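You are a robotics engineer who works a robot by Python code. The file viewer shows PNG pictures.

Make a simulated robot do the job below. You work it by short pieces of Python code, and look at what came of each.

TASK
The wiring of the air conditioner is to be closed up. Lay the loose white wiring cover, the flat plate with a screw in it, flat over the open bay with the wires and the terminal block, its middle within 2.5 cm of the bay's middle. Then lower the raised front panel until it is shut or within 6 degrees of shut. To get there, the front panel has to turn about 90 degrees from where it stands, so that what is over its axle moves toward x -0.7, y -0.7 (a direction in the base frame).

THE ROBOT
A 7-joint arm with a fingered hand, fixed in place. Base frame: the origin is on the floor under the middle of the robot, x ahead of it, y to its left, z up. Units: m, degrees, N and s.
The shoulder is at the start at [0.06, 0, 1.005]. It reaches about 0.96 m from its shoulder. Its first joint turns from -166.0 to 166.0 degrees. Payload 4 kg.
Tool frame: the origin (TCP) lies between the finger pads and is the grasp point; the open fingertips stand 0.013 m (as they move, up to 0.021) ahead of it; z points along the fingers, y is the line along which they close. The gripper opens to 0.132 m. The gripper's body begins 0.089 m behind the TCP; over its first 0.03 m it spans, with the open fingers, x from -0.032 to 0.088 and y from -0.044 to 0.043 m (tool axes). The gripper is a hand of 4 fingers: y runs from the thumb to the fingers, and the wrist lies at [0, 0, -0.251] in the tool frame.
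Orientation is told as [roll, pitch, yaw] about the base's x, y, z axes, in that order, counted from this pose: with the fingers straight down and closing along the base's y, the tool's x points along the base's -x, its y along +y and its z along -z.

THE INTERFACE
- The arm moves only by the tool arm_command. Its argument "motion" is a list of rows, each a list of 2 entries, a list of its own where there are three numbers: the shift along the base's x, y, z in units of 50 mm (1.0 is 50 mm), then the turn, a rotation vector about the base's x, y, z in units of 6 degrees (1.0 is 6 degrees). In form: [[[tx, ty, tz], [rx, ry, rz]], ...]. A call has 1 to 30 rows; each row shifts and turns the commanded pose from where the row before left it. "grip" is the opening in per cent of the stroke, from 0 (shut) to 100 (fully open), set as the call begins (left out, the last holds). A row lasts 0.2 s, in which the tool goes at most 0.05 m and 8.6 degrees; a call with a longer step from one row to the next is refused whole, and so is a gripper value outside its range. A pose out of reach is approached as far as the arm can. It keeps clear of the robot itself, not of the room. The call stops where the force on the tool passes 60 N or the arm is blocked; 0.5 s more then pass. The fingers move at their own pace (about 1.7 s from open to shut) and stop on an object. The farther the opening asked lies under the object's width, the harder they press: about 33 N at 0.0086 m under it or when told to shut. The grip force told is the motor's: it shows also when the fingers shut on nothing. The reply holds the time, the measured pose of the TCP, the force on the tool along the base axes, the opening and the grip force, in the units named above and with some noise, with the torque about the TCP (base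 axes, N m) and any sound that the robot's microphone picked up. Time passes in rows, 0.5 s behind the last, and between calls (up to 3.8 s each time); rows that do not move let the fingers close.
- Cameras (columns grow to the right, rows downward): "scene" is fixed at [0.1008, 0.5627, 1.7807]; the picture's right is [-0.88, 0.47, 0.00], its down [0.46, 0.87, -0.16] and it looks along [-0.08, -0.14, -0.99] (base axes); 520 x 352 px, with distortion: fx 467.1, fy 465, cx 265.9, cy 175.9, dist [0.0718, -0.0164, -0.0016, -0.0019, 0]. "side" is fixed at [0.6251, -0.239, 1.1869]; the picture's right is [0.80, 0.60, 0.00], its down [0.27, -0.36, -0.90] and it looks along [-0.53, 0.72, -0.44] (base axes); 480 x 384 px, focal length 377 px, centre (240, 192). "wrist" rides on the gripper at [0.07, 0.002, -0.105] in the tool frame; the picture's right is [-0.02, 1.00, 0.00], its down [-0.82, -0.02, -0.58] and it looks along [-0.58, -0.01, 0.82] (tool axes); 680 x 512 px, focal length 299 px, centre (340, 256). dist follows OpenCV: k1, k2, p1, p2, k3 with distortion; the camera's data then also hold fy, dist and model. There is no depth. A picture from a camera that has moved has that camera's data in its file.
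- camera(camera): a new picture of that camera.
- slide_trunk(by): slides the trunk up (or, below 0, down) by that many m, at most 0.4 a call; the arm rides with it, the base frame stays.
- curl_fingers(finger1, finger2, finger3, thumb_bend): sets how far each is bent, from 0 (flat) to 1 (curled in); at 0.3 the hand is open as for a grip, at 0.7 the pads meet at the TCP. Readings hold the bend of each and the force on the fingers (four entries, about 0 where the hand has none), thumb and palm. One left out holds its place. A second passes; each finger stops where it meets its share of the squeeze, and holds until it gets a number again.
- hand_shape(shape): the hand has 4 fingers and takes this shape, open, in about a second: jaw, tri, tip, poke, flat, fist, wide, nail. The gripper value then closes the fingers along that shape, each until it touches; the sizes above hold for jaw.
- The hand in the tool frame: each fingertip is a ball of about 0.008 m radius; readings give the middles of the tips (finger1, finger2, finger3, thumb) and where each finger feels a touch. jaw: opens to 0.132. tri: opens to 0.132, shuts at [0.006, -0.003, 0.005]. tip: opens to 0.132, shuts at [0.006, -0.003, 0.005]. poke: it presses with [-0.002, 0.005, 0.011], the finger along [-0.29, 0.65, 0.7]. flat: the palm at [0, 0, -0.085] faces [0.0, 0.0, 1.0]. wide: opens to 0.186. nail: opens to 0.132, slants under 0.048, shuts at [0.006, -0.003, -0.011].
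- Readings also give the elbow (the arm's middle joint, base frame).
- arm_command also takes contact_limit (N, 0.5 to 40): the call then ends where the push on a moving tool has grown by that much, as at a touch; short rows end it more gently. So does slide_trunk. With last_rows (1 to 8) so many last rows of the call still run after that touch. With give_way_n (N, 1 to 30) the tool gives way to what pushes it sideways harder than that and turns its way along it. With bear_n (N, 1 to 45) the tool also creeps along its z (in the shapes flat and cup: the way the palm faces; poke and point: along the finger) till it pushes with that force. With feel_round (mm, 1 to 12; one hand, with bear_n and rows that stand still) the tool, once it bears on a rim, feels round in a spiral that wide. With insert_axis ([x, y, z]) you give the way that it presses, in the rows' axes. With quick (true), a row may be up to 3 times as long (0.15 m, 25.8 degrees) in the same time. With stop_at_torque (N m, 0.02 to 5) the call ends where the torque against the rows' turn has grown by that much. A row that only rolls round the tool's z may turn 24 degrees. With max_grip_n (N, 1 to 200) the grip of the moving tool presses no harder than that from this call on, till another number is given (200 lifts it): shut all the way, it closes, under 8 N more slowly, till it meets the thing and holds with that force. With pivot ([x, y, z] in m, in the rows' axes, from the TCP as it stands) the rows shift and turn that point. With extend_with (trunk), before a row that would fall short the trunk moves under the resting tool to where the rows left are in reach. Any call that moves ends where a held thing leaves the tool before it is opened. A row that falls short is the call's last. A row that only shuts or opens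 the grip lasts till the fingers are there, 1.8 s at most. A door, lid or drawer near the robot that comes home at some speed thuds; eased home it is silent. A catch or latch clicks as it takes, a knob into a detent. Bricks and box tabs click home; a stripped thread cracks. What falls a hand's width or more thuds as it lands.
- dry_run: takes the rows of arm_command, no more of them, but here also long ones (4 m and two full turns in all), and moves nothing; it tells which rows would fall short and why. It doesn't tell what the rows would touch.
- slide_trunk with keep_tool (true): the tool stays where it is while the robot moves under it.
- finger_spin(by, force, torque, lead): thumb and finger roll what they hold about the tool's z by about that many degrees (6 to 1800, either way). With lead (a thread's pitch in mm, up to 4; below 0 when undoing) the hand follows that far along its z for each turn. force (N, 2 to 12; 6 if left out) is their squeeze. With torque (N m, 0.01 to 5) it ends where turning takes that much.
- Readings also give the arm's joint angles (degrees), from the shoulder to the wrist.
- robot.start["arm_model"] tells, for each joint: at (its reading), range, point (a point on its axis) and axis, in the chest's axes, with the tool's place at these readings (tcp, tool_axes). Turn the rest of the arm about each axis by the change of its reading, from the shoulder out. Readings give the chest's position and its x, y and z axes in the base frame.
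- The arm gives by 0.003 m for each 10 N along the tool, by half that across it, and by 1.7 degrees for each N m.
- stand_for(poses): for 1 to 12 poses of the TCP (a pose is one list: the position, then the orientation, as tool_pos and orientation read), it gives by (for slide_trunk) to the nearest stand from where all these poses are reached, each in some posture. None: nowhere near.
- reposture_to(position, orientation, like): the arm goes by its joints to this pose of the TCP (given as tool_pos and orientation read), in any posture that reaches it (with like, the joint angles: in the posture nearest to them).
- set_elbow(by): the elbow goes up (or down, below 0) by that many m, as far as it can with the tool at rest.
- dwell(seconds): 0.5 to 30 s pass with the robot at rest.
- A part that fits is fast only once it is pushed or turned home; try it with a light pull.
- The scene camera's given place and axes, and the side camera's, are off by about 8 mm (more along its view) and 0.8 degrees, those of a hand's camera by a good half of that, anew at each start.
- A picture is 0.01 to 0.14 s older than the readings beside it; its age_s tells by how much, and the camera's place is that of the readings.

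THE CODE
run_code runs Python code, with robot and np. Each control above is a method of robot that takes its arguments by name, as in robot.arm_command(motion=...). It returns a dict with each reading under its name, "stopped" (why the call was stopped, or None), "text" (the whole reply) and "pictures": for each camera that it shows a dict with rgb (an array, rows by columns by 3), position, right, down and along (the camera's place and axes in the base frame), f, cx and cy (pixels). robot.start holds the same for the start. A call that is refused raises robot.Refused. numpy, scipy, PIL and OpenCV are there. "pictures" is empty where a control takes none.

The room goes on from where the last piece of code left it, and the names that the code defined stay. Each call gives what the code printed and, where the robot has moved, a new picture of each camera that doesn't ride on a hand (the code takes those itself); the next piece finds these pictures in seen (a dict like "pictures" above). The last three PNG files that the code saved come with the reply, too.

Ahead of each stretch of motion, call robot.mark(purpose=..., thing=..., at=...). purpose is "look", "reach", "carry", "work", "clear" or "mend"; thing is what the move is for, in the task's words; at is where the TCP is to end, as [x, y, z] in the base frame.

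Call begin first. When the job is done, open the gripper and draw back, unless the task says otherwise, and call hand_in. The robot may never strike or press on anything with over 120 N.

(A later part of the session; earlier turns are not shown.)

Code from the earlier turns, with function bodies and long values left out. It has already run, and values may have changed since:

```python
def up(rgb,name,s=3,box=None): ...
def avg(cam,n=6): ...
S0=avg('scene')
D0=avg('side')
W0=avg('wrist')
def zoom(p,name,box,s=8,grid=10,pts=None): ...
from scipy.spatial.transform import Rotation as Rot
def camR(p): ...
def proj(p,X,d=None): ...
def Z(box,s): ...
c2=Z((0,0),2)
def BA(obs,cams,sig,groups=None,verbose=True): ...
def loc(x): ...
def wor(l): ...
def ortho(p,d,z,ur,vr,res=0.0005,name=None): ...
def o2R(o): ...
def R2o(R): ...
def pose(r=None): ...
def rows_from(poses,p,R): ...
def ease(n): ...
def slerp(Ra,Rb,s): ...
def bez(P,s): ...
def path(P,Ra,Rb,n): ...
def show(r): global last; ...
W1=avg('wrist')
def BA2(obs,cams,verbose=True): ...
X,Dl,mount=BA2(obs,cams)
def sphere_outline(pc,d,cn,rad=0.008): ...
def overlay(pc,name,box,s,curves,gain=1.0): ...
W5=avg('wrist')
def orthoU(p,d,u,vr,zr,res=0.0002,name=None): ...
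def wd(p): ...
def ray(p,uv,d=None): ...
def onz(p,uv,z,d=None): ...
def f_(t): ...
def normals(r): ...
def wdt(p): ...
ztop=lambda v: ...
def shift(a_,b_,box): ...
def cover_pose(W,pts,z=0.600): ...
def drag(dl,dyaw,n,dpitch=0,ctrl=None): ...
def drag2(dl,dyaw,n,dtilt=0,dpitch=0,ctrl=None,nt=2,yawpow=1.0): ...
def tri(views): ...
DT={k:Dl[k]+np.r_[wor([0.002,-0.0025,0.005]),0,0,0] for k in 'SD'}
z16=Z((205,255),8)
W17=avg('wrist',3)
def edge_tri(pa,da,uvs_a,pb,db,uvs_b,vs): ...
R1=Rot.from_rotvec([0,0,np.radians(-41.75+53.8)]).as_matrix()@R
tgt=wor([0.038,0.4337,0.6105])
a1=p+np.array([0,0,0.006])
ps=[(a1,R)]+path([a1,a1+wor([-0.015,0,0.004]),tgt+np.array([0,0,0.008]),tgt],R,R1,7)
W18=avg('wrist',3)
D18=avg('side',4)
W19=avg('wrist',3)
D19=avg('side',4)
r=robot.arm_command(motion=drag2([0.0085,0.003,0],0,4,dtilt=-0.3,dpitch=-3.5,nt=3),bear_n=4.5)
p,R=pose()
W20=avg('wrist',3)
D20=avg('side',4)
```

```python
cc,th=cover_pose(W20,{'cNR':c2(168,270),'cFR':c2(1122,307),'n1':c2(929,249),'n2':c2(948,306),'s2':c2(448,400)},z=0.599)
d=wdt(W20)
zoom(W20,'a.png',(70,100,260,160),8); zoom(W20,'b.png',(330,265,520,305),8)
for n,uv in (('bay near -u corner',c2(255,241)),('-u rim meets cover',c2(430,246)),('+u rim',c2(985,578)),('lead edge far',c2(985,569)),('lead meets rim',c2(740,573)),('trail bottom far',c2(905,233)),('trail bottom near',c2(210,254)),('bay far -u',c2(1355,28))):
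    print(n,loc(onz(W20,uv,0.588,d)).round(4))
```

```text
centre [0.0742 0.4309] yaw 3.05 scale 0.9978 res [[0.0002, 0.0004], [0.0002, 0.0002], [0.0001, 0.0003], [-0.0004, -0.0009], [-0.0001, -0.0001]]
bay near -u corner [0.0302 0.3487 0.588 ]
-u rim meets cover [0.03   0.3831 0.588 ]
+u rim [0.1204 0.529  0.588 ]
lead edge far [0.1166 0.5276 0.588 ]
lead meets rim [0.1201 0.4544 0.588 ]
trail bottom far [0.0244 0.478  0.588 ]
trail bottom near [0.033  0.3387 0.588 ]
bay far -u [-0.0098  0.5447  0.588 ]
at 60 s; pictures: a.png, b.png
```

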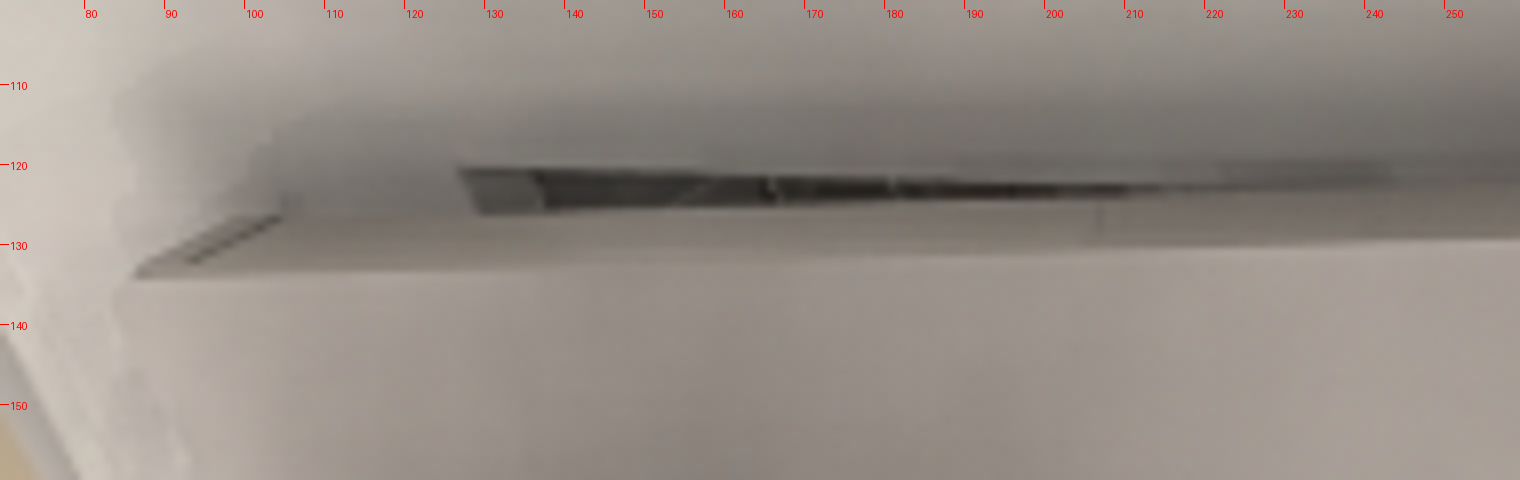

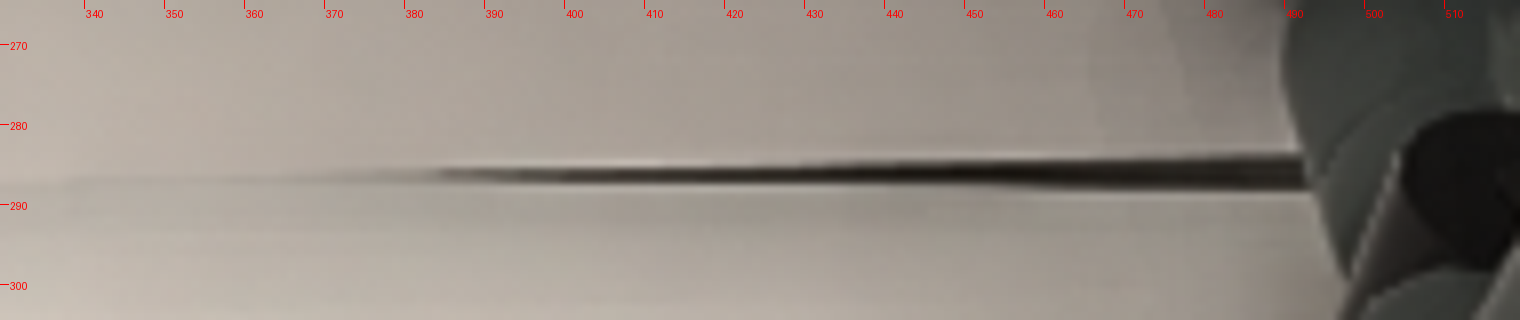

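```python
r=robot.arm_command(motion=drag2([-0.0014,0.008,0],-1.8,5),bear_n=4); show(r)
p,R=pose(); print([loc(p+R@np.array(t)).round(4).tolist() for t in r['fingertips']])
W21=avg('wrist',3); up(W21['rgb'],'wrist.png',2)
D21=avg('side',4); zoom(D21,'b.png',(205,255,365,384),8)
ortho(W21,wdt(W21),0.588,(-0.04,0.17),(0.30,0.58),0.0003,'a.png')
```

```text
stopped None t 61.4 loc [0.0764 0.4424 0.6074] pos [0.366, 0.26, 0.6074] ori [0.6, -3.7, -42.8]
 F [0.0, -1.0, 5.6] Floc [ 0.7 -0.7  5.6] T [-0.03, 0.15, 0.05] w 0.1487 gf 1.0 ff [1.6, 0.1, 0.0, 0.1, 3.3, 0.0]
 tips [[0.018, 0.0815, 0.0015], [-0.0185, 0.081, 0.0011], [-0.0187, -0.0803, 0.0014], [0.0188, -0.0841, -0.0013]] q [-47.1, 55.6, -5.2, 118.5, 6.1, 5.2, -9.3] elbow [0.284, 0.2381, 1.1858]
[[0.0556, 0.5232, 0.6056], [0.092, 0.524, 0.6083], [0.098, 0.3628, 0.6064], [0.0606, 0.3577, 0.6066]]
at 62 s; pictures: scene, side, wrist.png, b.png, a.png
```

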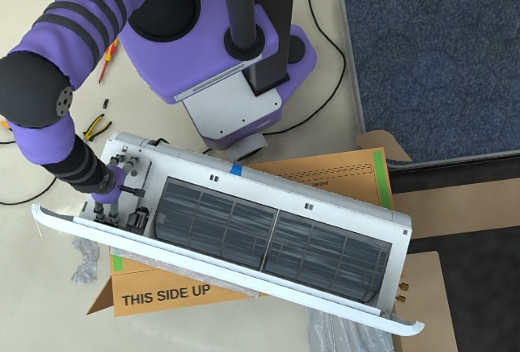

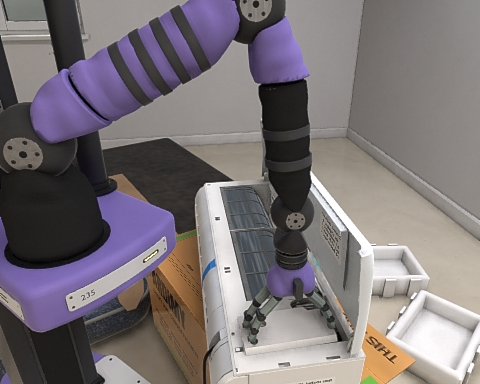

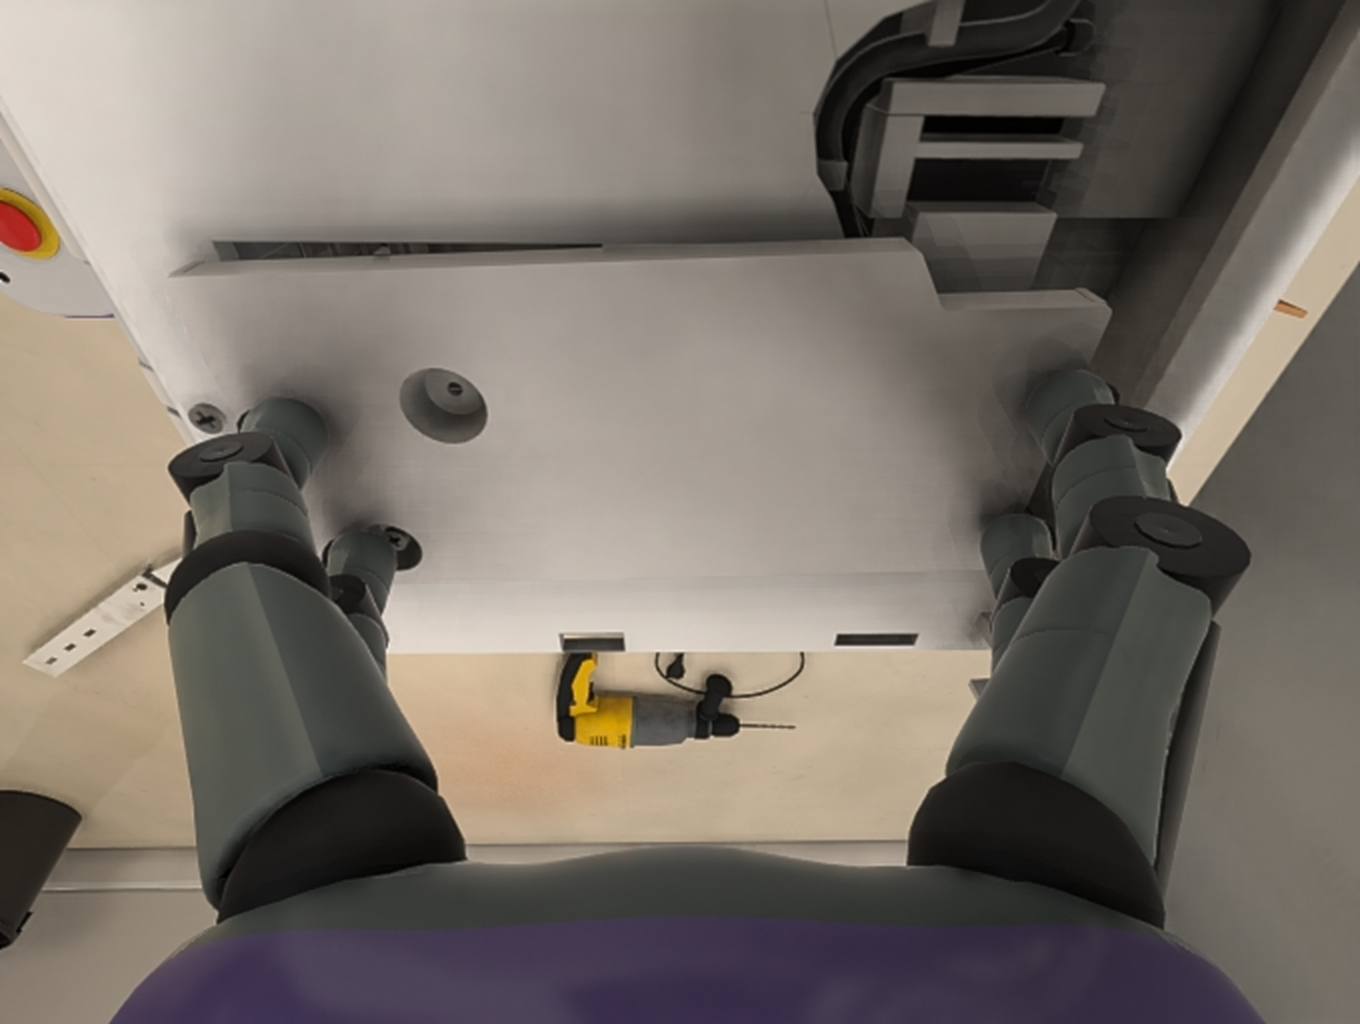

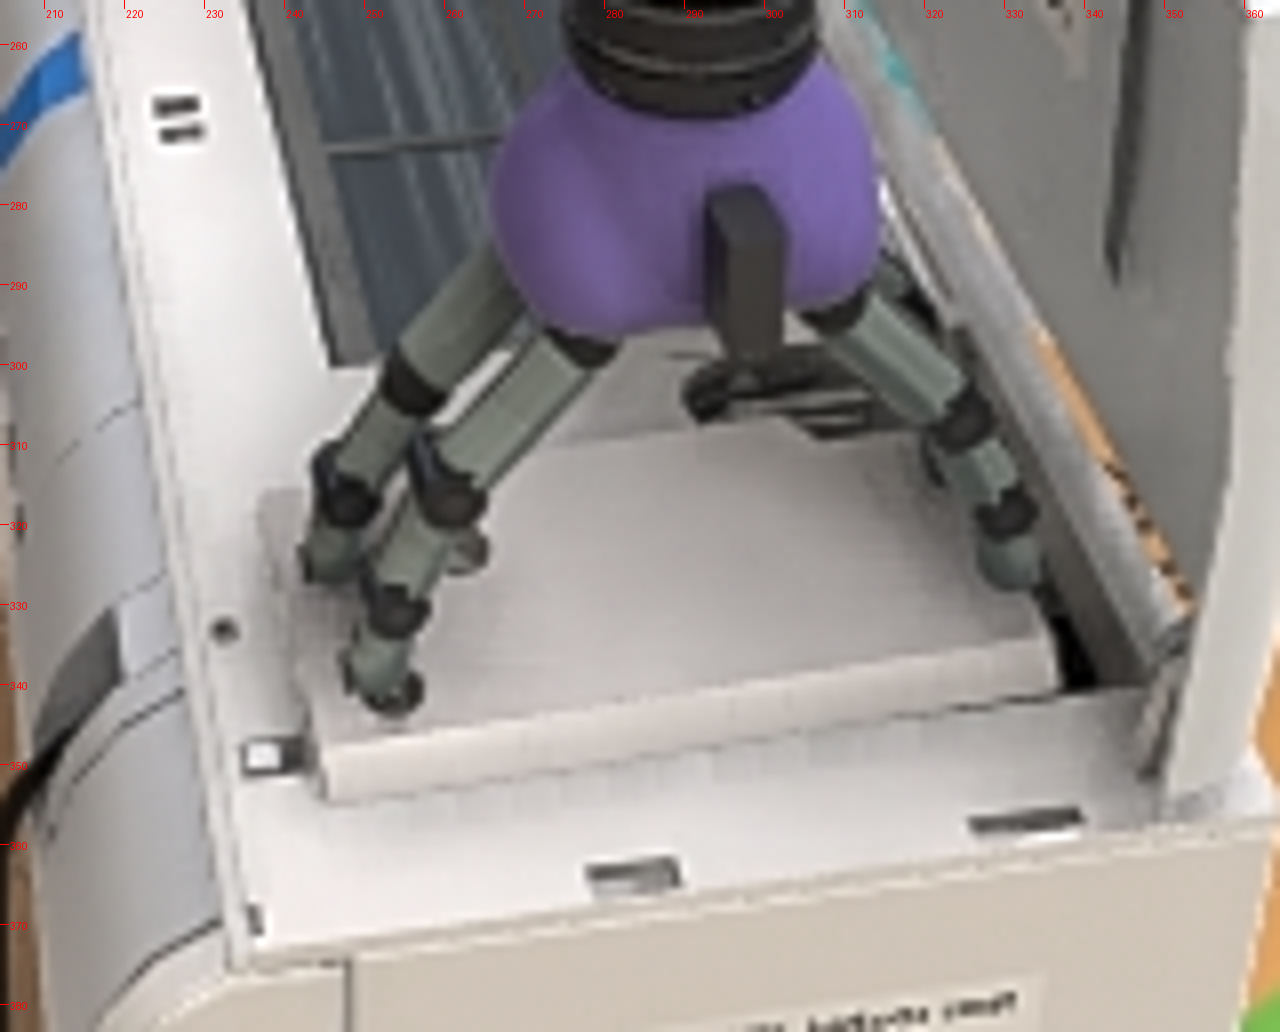

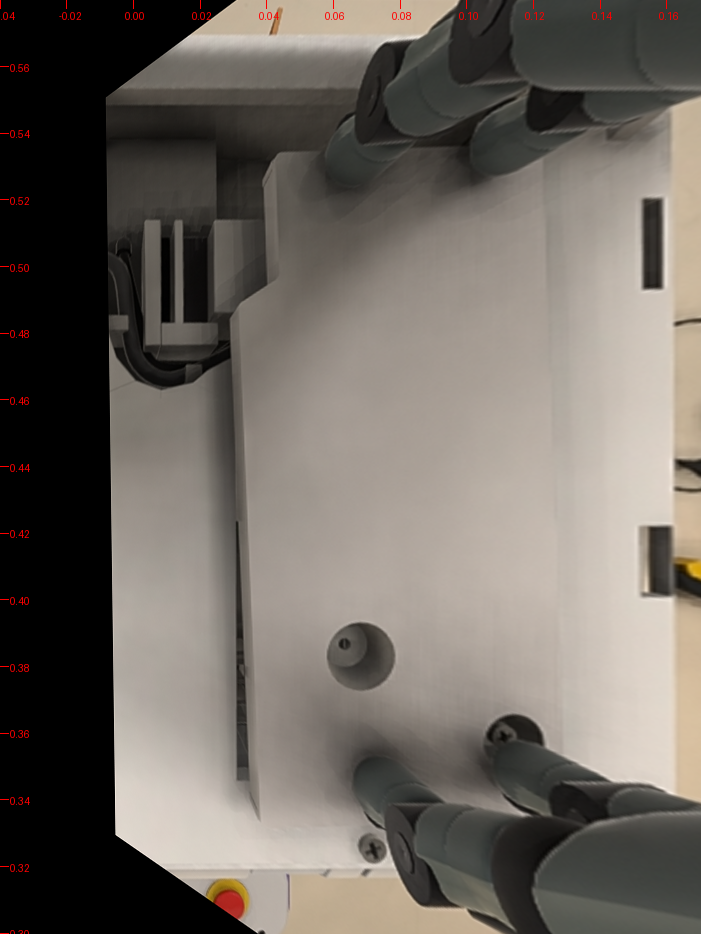

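```python
cc,th=cover_pose(W21,{'cNR':c2(163,277),'cFR':c2(1115,309),'n1':c2(921,252),'n2':c2(941,308),'s2':c2(443,405)},z=0.599)
d=wdt(W21)
for n,uv in (('bay near -u corner',c2(212,240)),('-u rim',c2(600,243)),('trail bottom far',c2(903,238)),('trail bottom near',c2(203,262)),('trail bottom mid',c2(600,249))):
    print(n,loc(onz(W21,uv,0.588,d)).round(4))
print('lead edge',edge_tri(W21,d,[c2(430,586),c2(950,570)],D21,DT['D'],[z16(328,803),z16(1060,690)],[0.35,0.52]))
orthoU(D0,DT['D'],0.155,(0.44,0.66),(0.55,0.86),0.00025,'a.png')
zoom(D0,'b.png',(245,108,305,190),13)
zoom(W0,'c.png',(270,290,370,400),10)
```

```text
centre [0.0776 0.4351] yaw 2.0 scale 1.0067 res [[0.0001, -0.0004], [0.0003, 0.001], [-0.0, 0.0006], [-0.0005, -0.0005], [0.0002, -0.0007]]
bay near -u corner [0.0306 0.3461 0.588 ]
-u rim [0.0305 0.4233 0.588 ]
trail bottom far [0.0289 0.4845 0.588 ]
trail bottom near [0.0349 0.3422 0.588 ]
trail bottom mid [0.0316 0.4233 0.588 ]
lead edge [[0.1258, 0.35, 0.5923], [0.1194, 0.52, 0.5914]]
at 62 s; pictures: a.png, b.png, c.png
```

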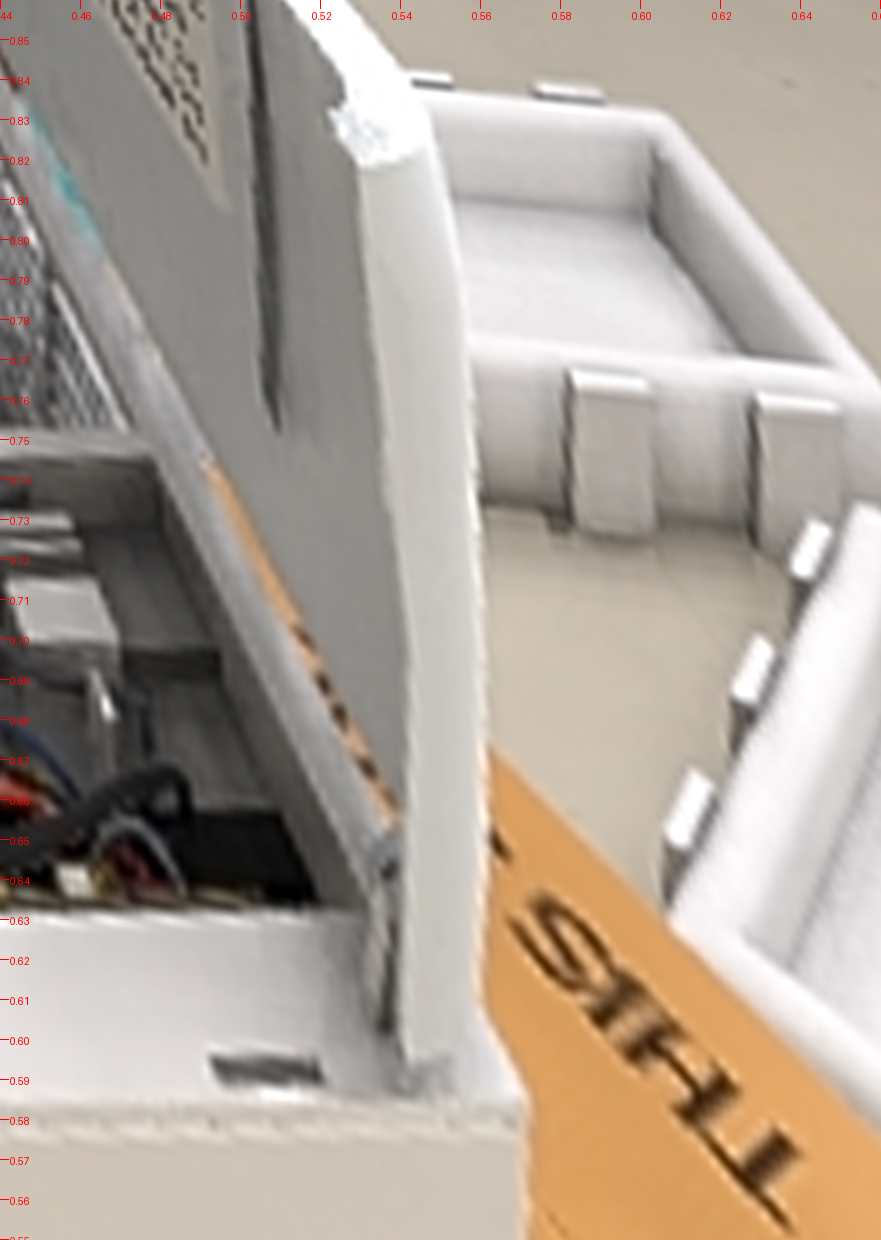

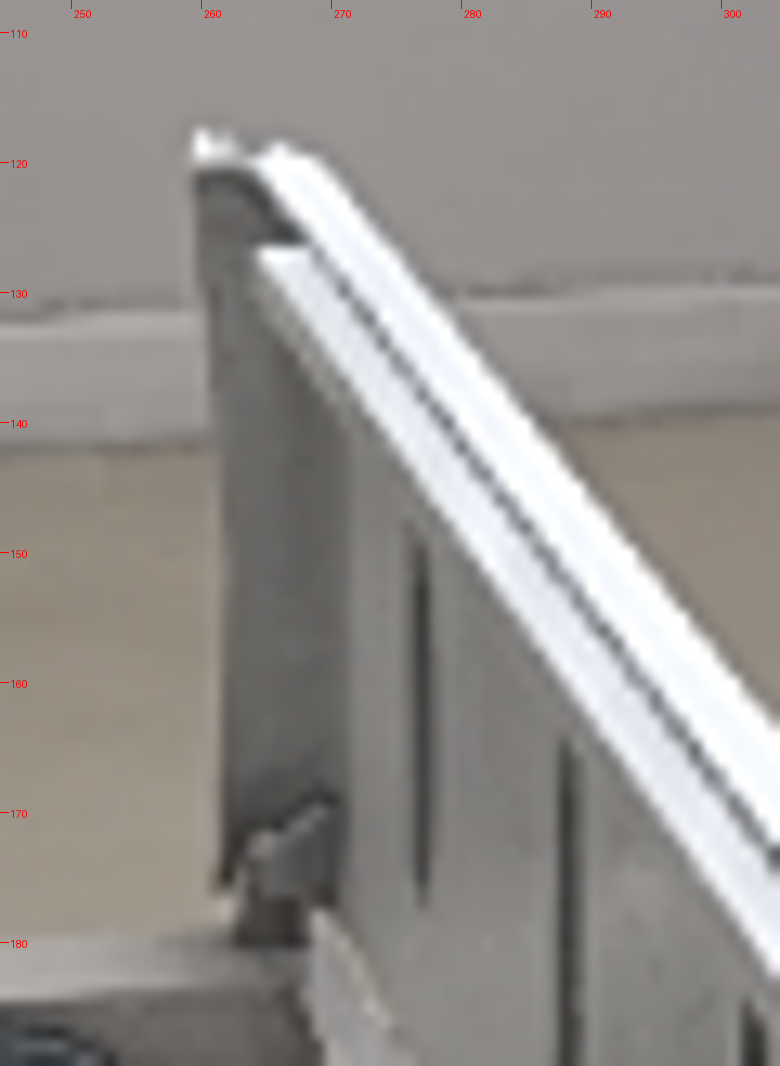

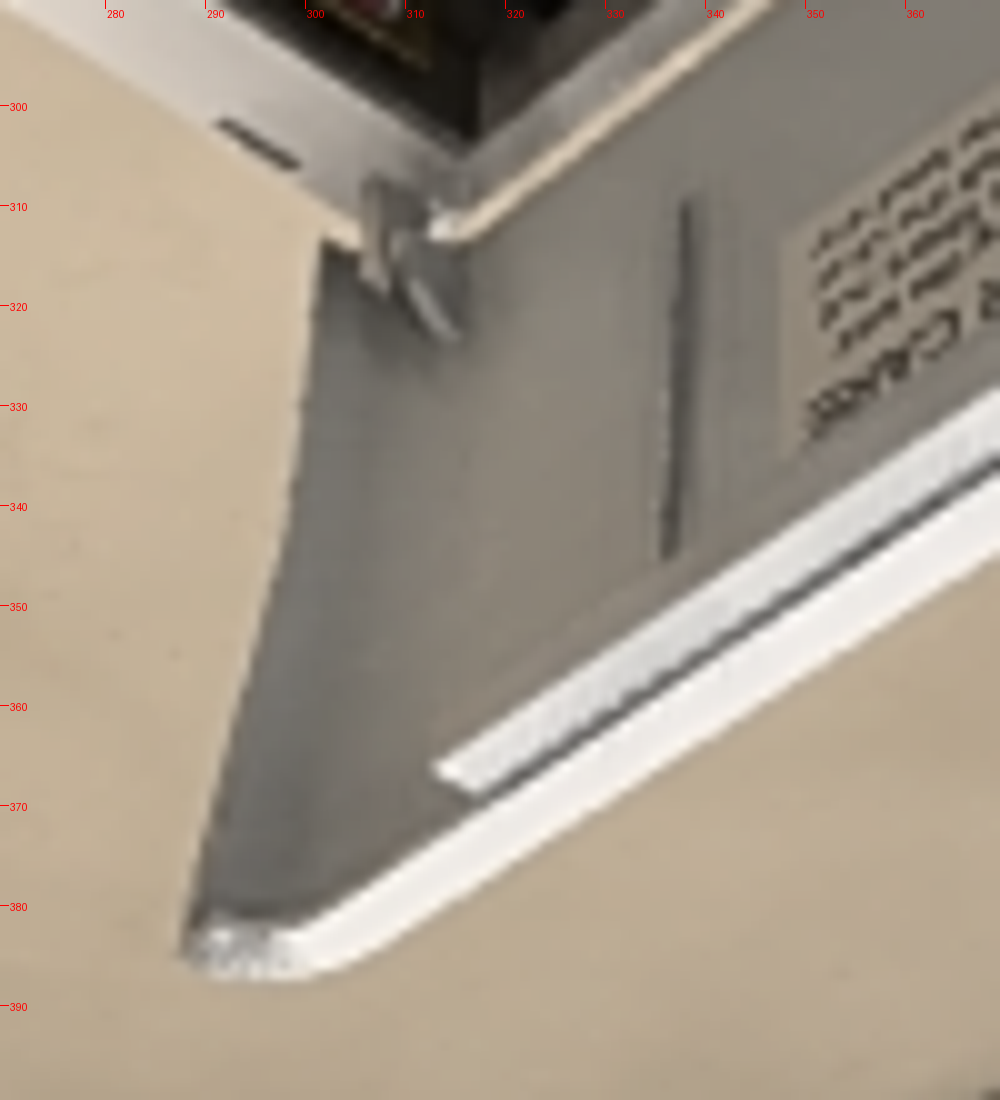

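```python
zc=Z((270,290),10)
dW0=wdt(W0); dW0[3:]=Dl['W'][3:]
def vz_ray(p_,uv,d_):
    c0,n=ray(p_,uv,d_); return loc(c0)[1:],loc(n)[1:]
def cross2(a_,b_):
    t=np.linalg.solve(np.c_[a_[1],-b_[1]],b_[0]-a_[0]); return (a_[0]+t[0]*a_[1]).round(4)
def sv(v):
    q=proj(S0,wor([-0.05,v,0.591]),np.array([0.008,0.0067,-0.0024,*np.radians([0.19,-0.33,0.09])]))[0]; return vz_ray(S0,q,DT['S'])
for n,w_,v in (('rib edge',zc(1000,385),0.537),('rib root',zc(1000,460),0.552),('top inner',zc(1000,478),0.5545),('top outer',zc(1000,548),0.578),('top outer b',zc(1000,548),0.582)):
    print(n,cross2(vz_ray(W0,w_,dW0),sv(v)))
zd=Z((245,108),13)
for n,uv,u in (('rib edge',zd(258,247),-0.576),('rib root',zd(312,245),-0.576),('top',zd(272,145),-0.625),('top outer',zd(322,157),-0.61),('post top',zd(262,835),-0.645),('post foot a',zd(238,945),-0.645),('post foot b',zd(308,945),-0.645),('arm tip',zd(325,800),-0.645),('side low',zd(215,888),-0.657)):
    c0,nn=ray(D0,uv,DT['D']); c0=loc(c0); nn=loc(nn); print(n,(c0+nn*(u-c0[0])/nn[0]).round(4))
zoom(W17,'a.png',(560,250,680,345),10); zoom(W5 if False else W1,'b.png',(0,255,100,345),10)
zoom(W0,'c.png',(575,45,645,110),14)
```

```text
rib edge [0.5268 0.8164]
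rib root [0.5388 0.8201]
top inner [0.5407 0.8221]
top outer [0.5601 0.8177]
top outer b [0.5637 0.8141]
rib edge [-0.576   0.5248  0.8208]
rib root [-0.576   0.5389  0.8206]
top [-0.625   0.5384  0.8335]
top outer [-0.61    0.5486  0.8339]
post top [-0.645   0.5451  0.6268]
post foot a [-0.645   0.5389  0.5927]
post foot b [-0.645   0.5596  0.5912]
arm tip [-0.645   0.5632  0.6365]
side low [-0.657   0.5342  0.6058]
at 62 s; pictures: a.png, b.png, c.png
```

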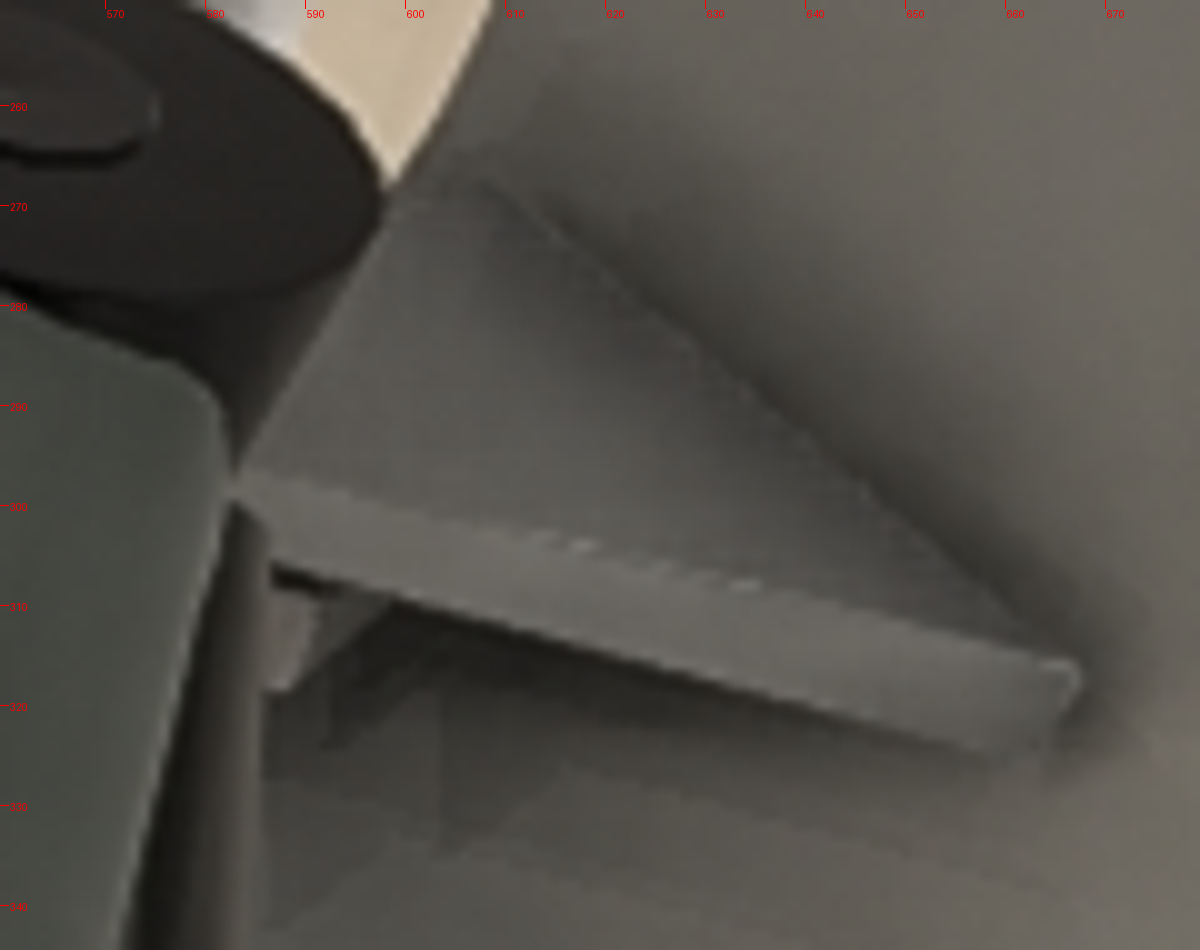

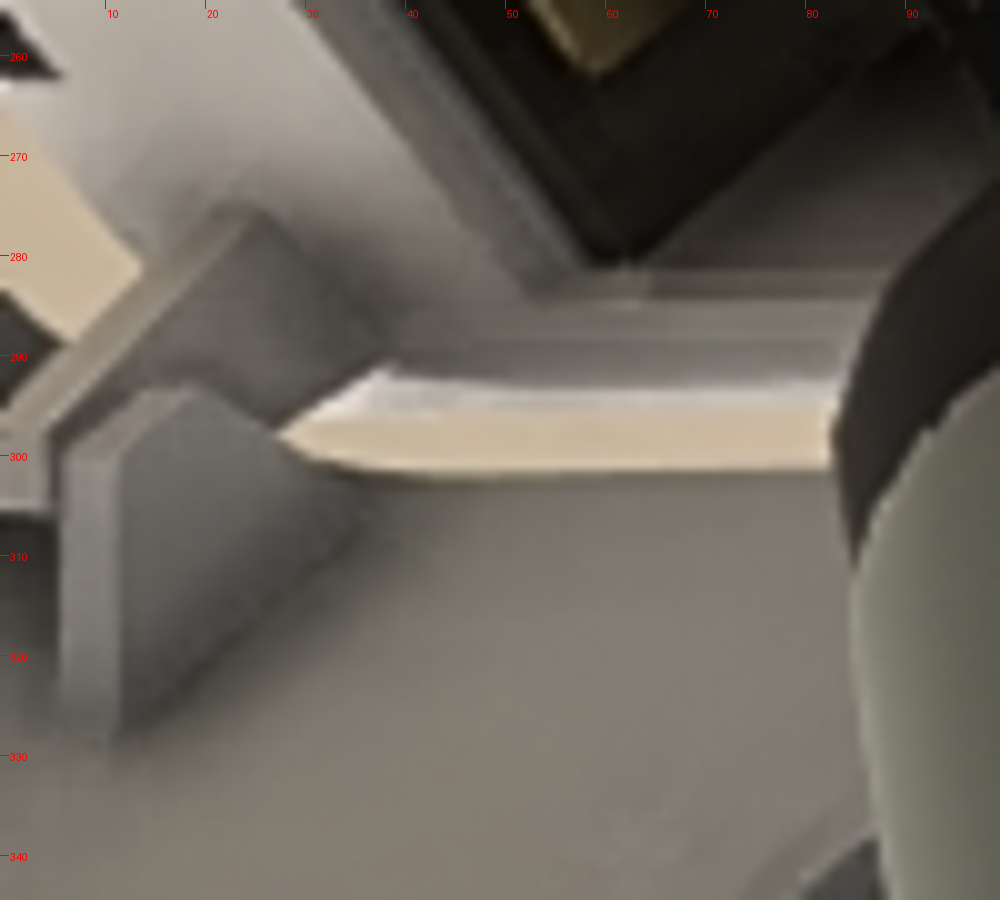

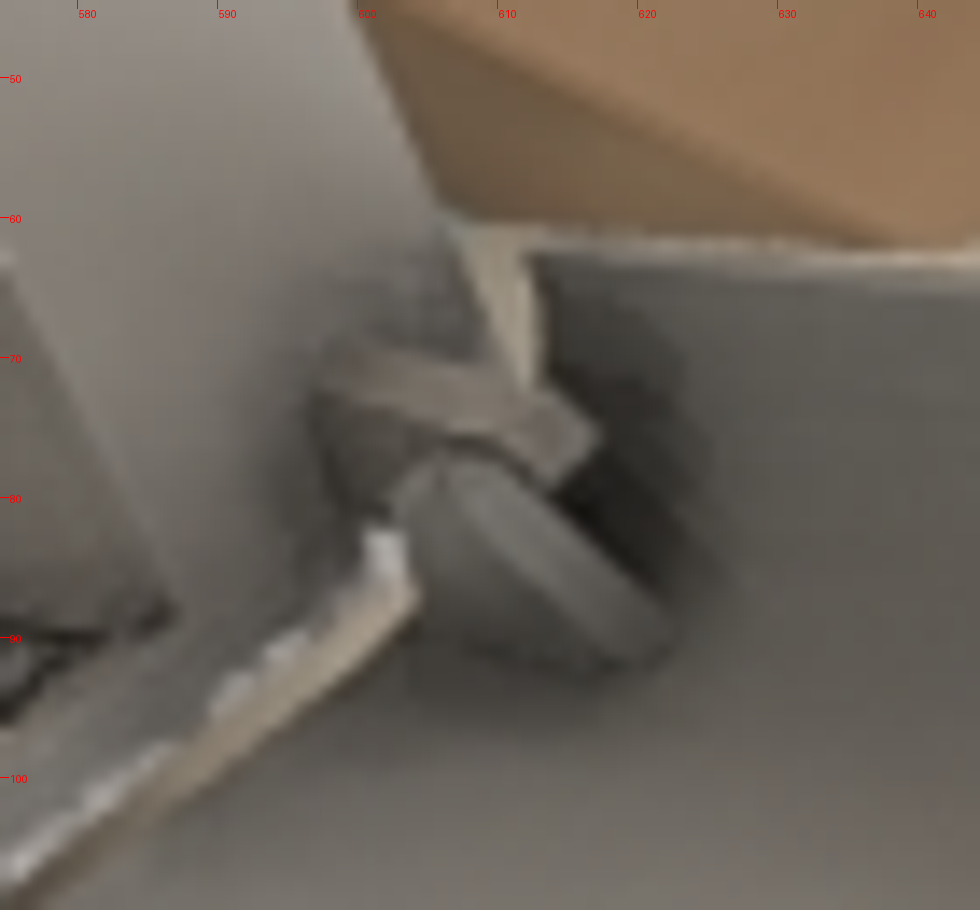

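```python
r=robot.arm_command(motion=drag2([-0.0085,0.0025,0],-4.3,7,ctrl=[-0.005,0.0,0],yawpow=1.6),bear_n=4); show(r)
p,R=pose(); print([loc(p+R@np.array(t)).round(4).tolist() for t in r['fingertips']])
W22=avg('wrist',3); up(W22['rgb'],'wrist.png',2)
D22=avg('side',4); zoom(D22,'b.png',(205,255,365,384),8)
ortho(W22,wdt(W22),0.588,(-0.02,0.17),(0.30,0.58),0.00025,'a.png')
```

```text
stopped None t 63.6 loc [0.0745 0.4457 0.6085] pos [0.367, 0.2637, 0.6085] ori [0.5, -3.8, -46.7]
 F [-1.6, -0.7, 4.5] Floc [-0.6 -1.6  4.5] T [-0.05, 0.13, 0.15] w 0.1486 gf 1.0 ff [1.5, 0.0, 0.2, 0.0, 2.3, 0.0]
 tips [[0.018, 0.0822, 0.0015], [-0.0185, 0.081, 0.0011], [-0.0187, -0.0803, 0.0014], [0.0174, -0.0838, -0.0006]] q [-47.9, 55.7, -5.7, 117.8, 8.3, 6.3, -6.7] elbow [0.2775, 0.2389, 1.1819]
[[0.0593, 0.5285, 0.6065], [0.0957, 0.5261, 0.6093], [0.0907, 0.3649, 0.6076], [0.0544, 0.3625, 0.6072]]
at 64 s; pictures: scene, side, wrist.png, b.png, a.png
```

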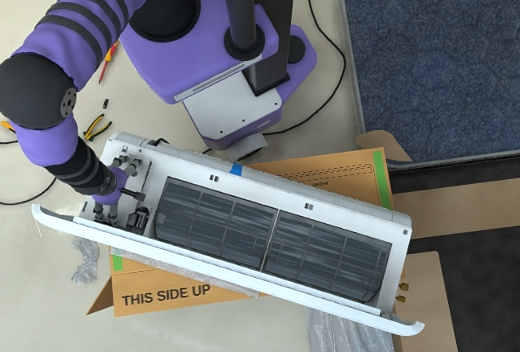

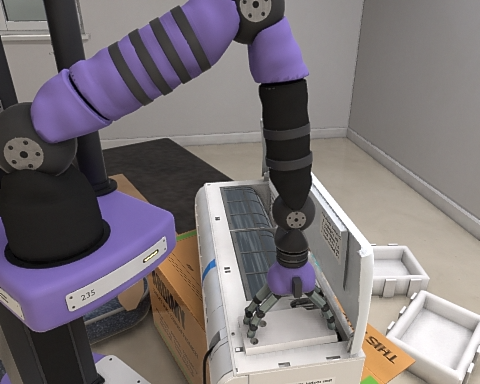

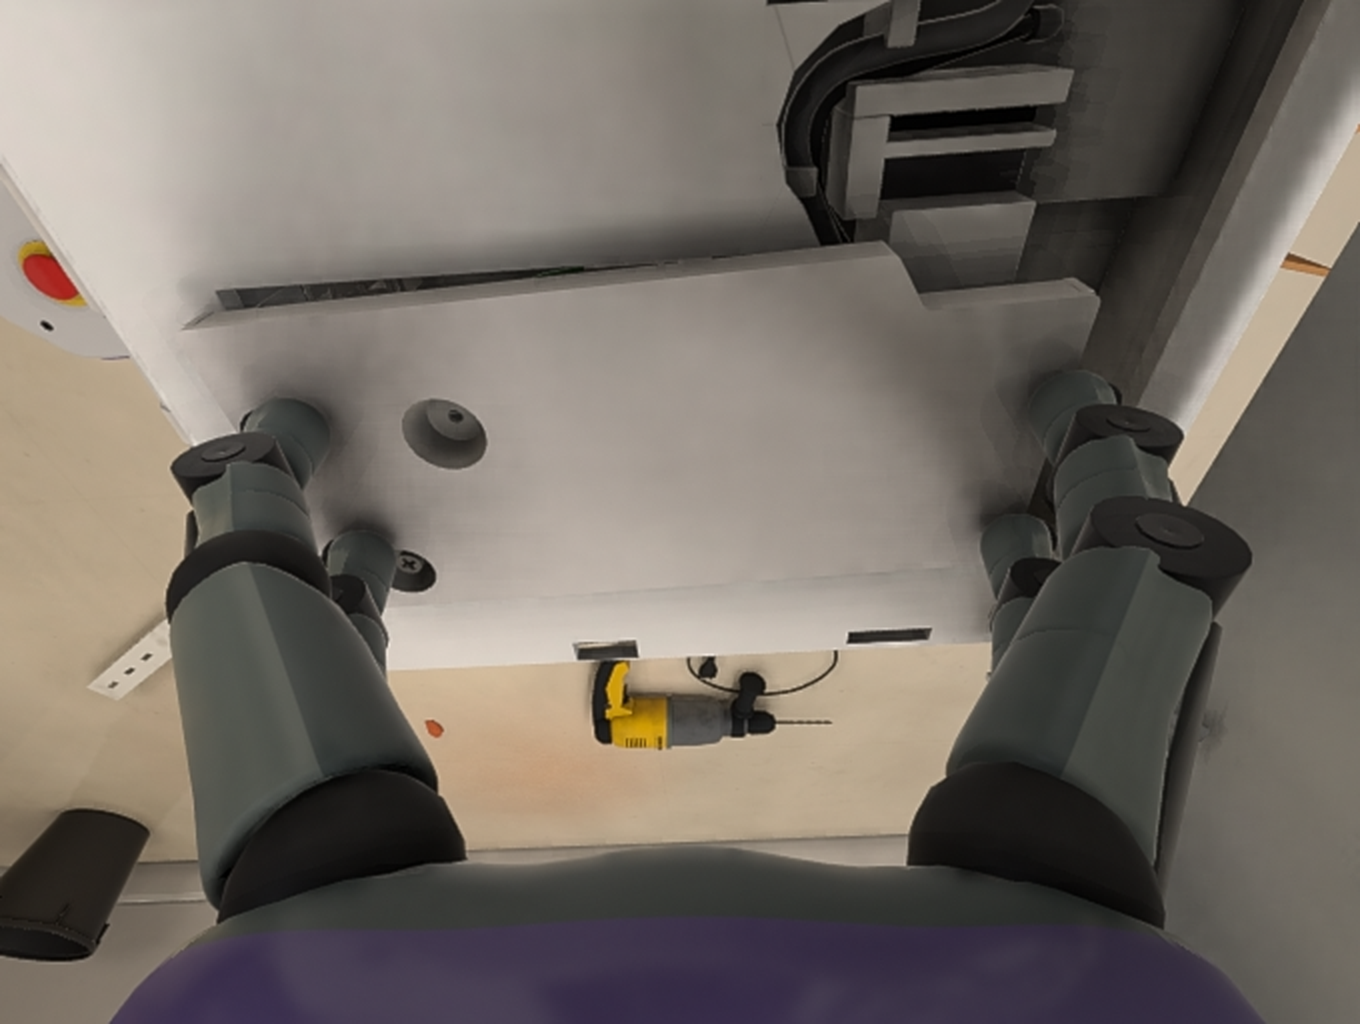

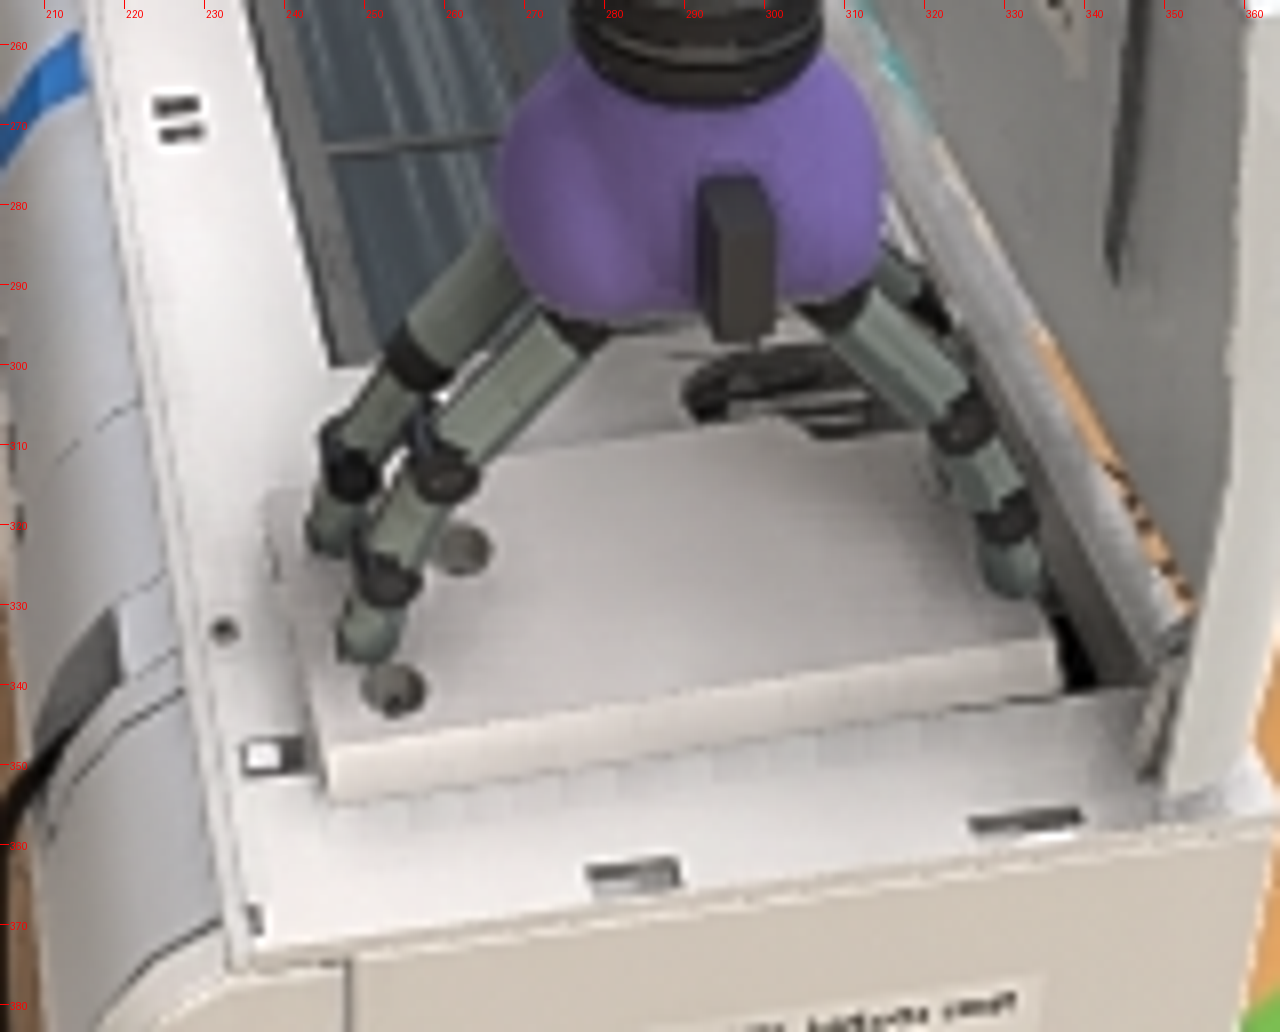

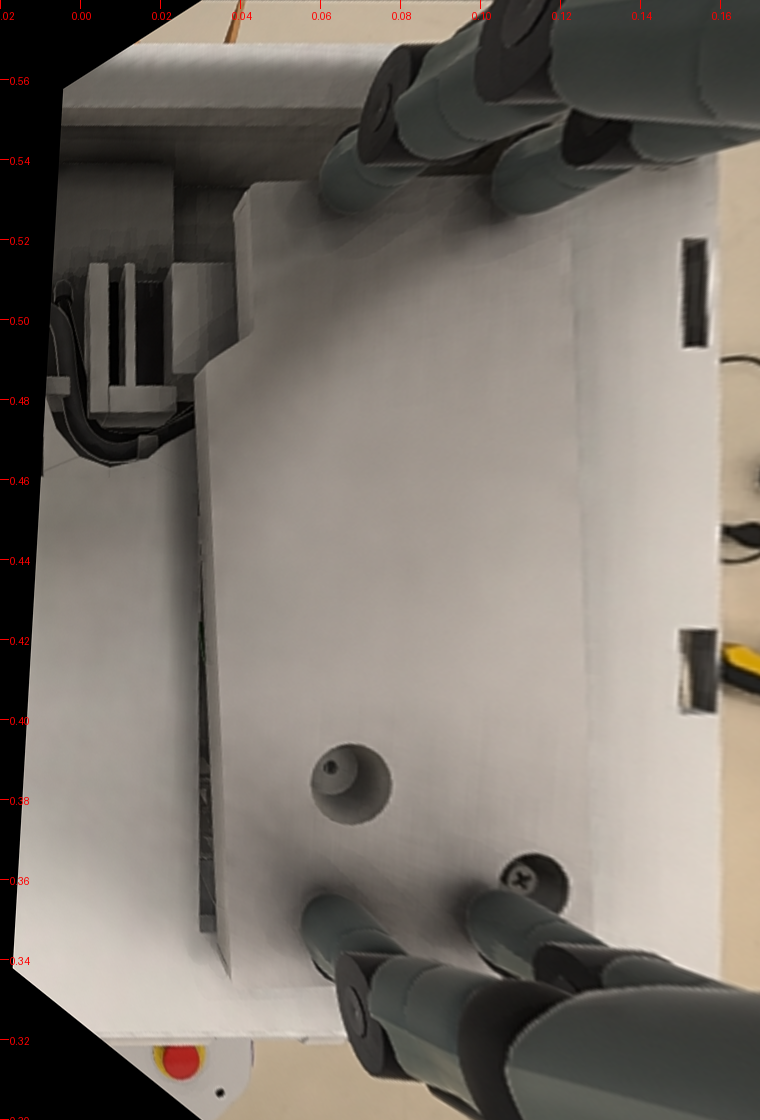

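```python
def zoomg(p,name,box,s,gain=1.6):
    q=dict(p); q['rgb']=np.clip(p['rgb'].astype(float)*gain,0,255).astype(np.uint8); zoom(q,name,box,s)
W22=avg('wrist',8); D22=avg('side',10); S22=avg('scene',8)
zoomg(W22,'a.png',(280,90,480,170),7)
zoomg(W22,'b.png',(75,125,215,200),10,1.2)
zoom(D22,'c.png',(230,300,345,360),12)
cc,th=cover_pose(W22,{'cNR':c2(176,331),'cFR':c2(1105,294),'n1':c2(900,254),'n2':c2(923,309),'s2':c2(444,434)},z=0.599)
```

```text
centre [0.0769 0.4364] yaw 2.12 scale 1.001 res [[0.0, 0.0003], [-0.0, 0.0006], [0.0001, 0.0006], [-0.0002, -0.001], [0.0002, -0.0005]]
at 64 s; pictures: a.png, b.png, c.png
```

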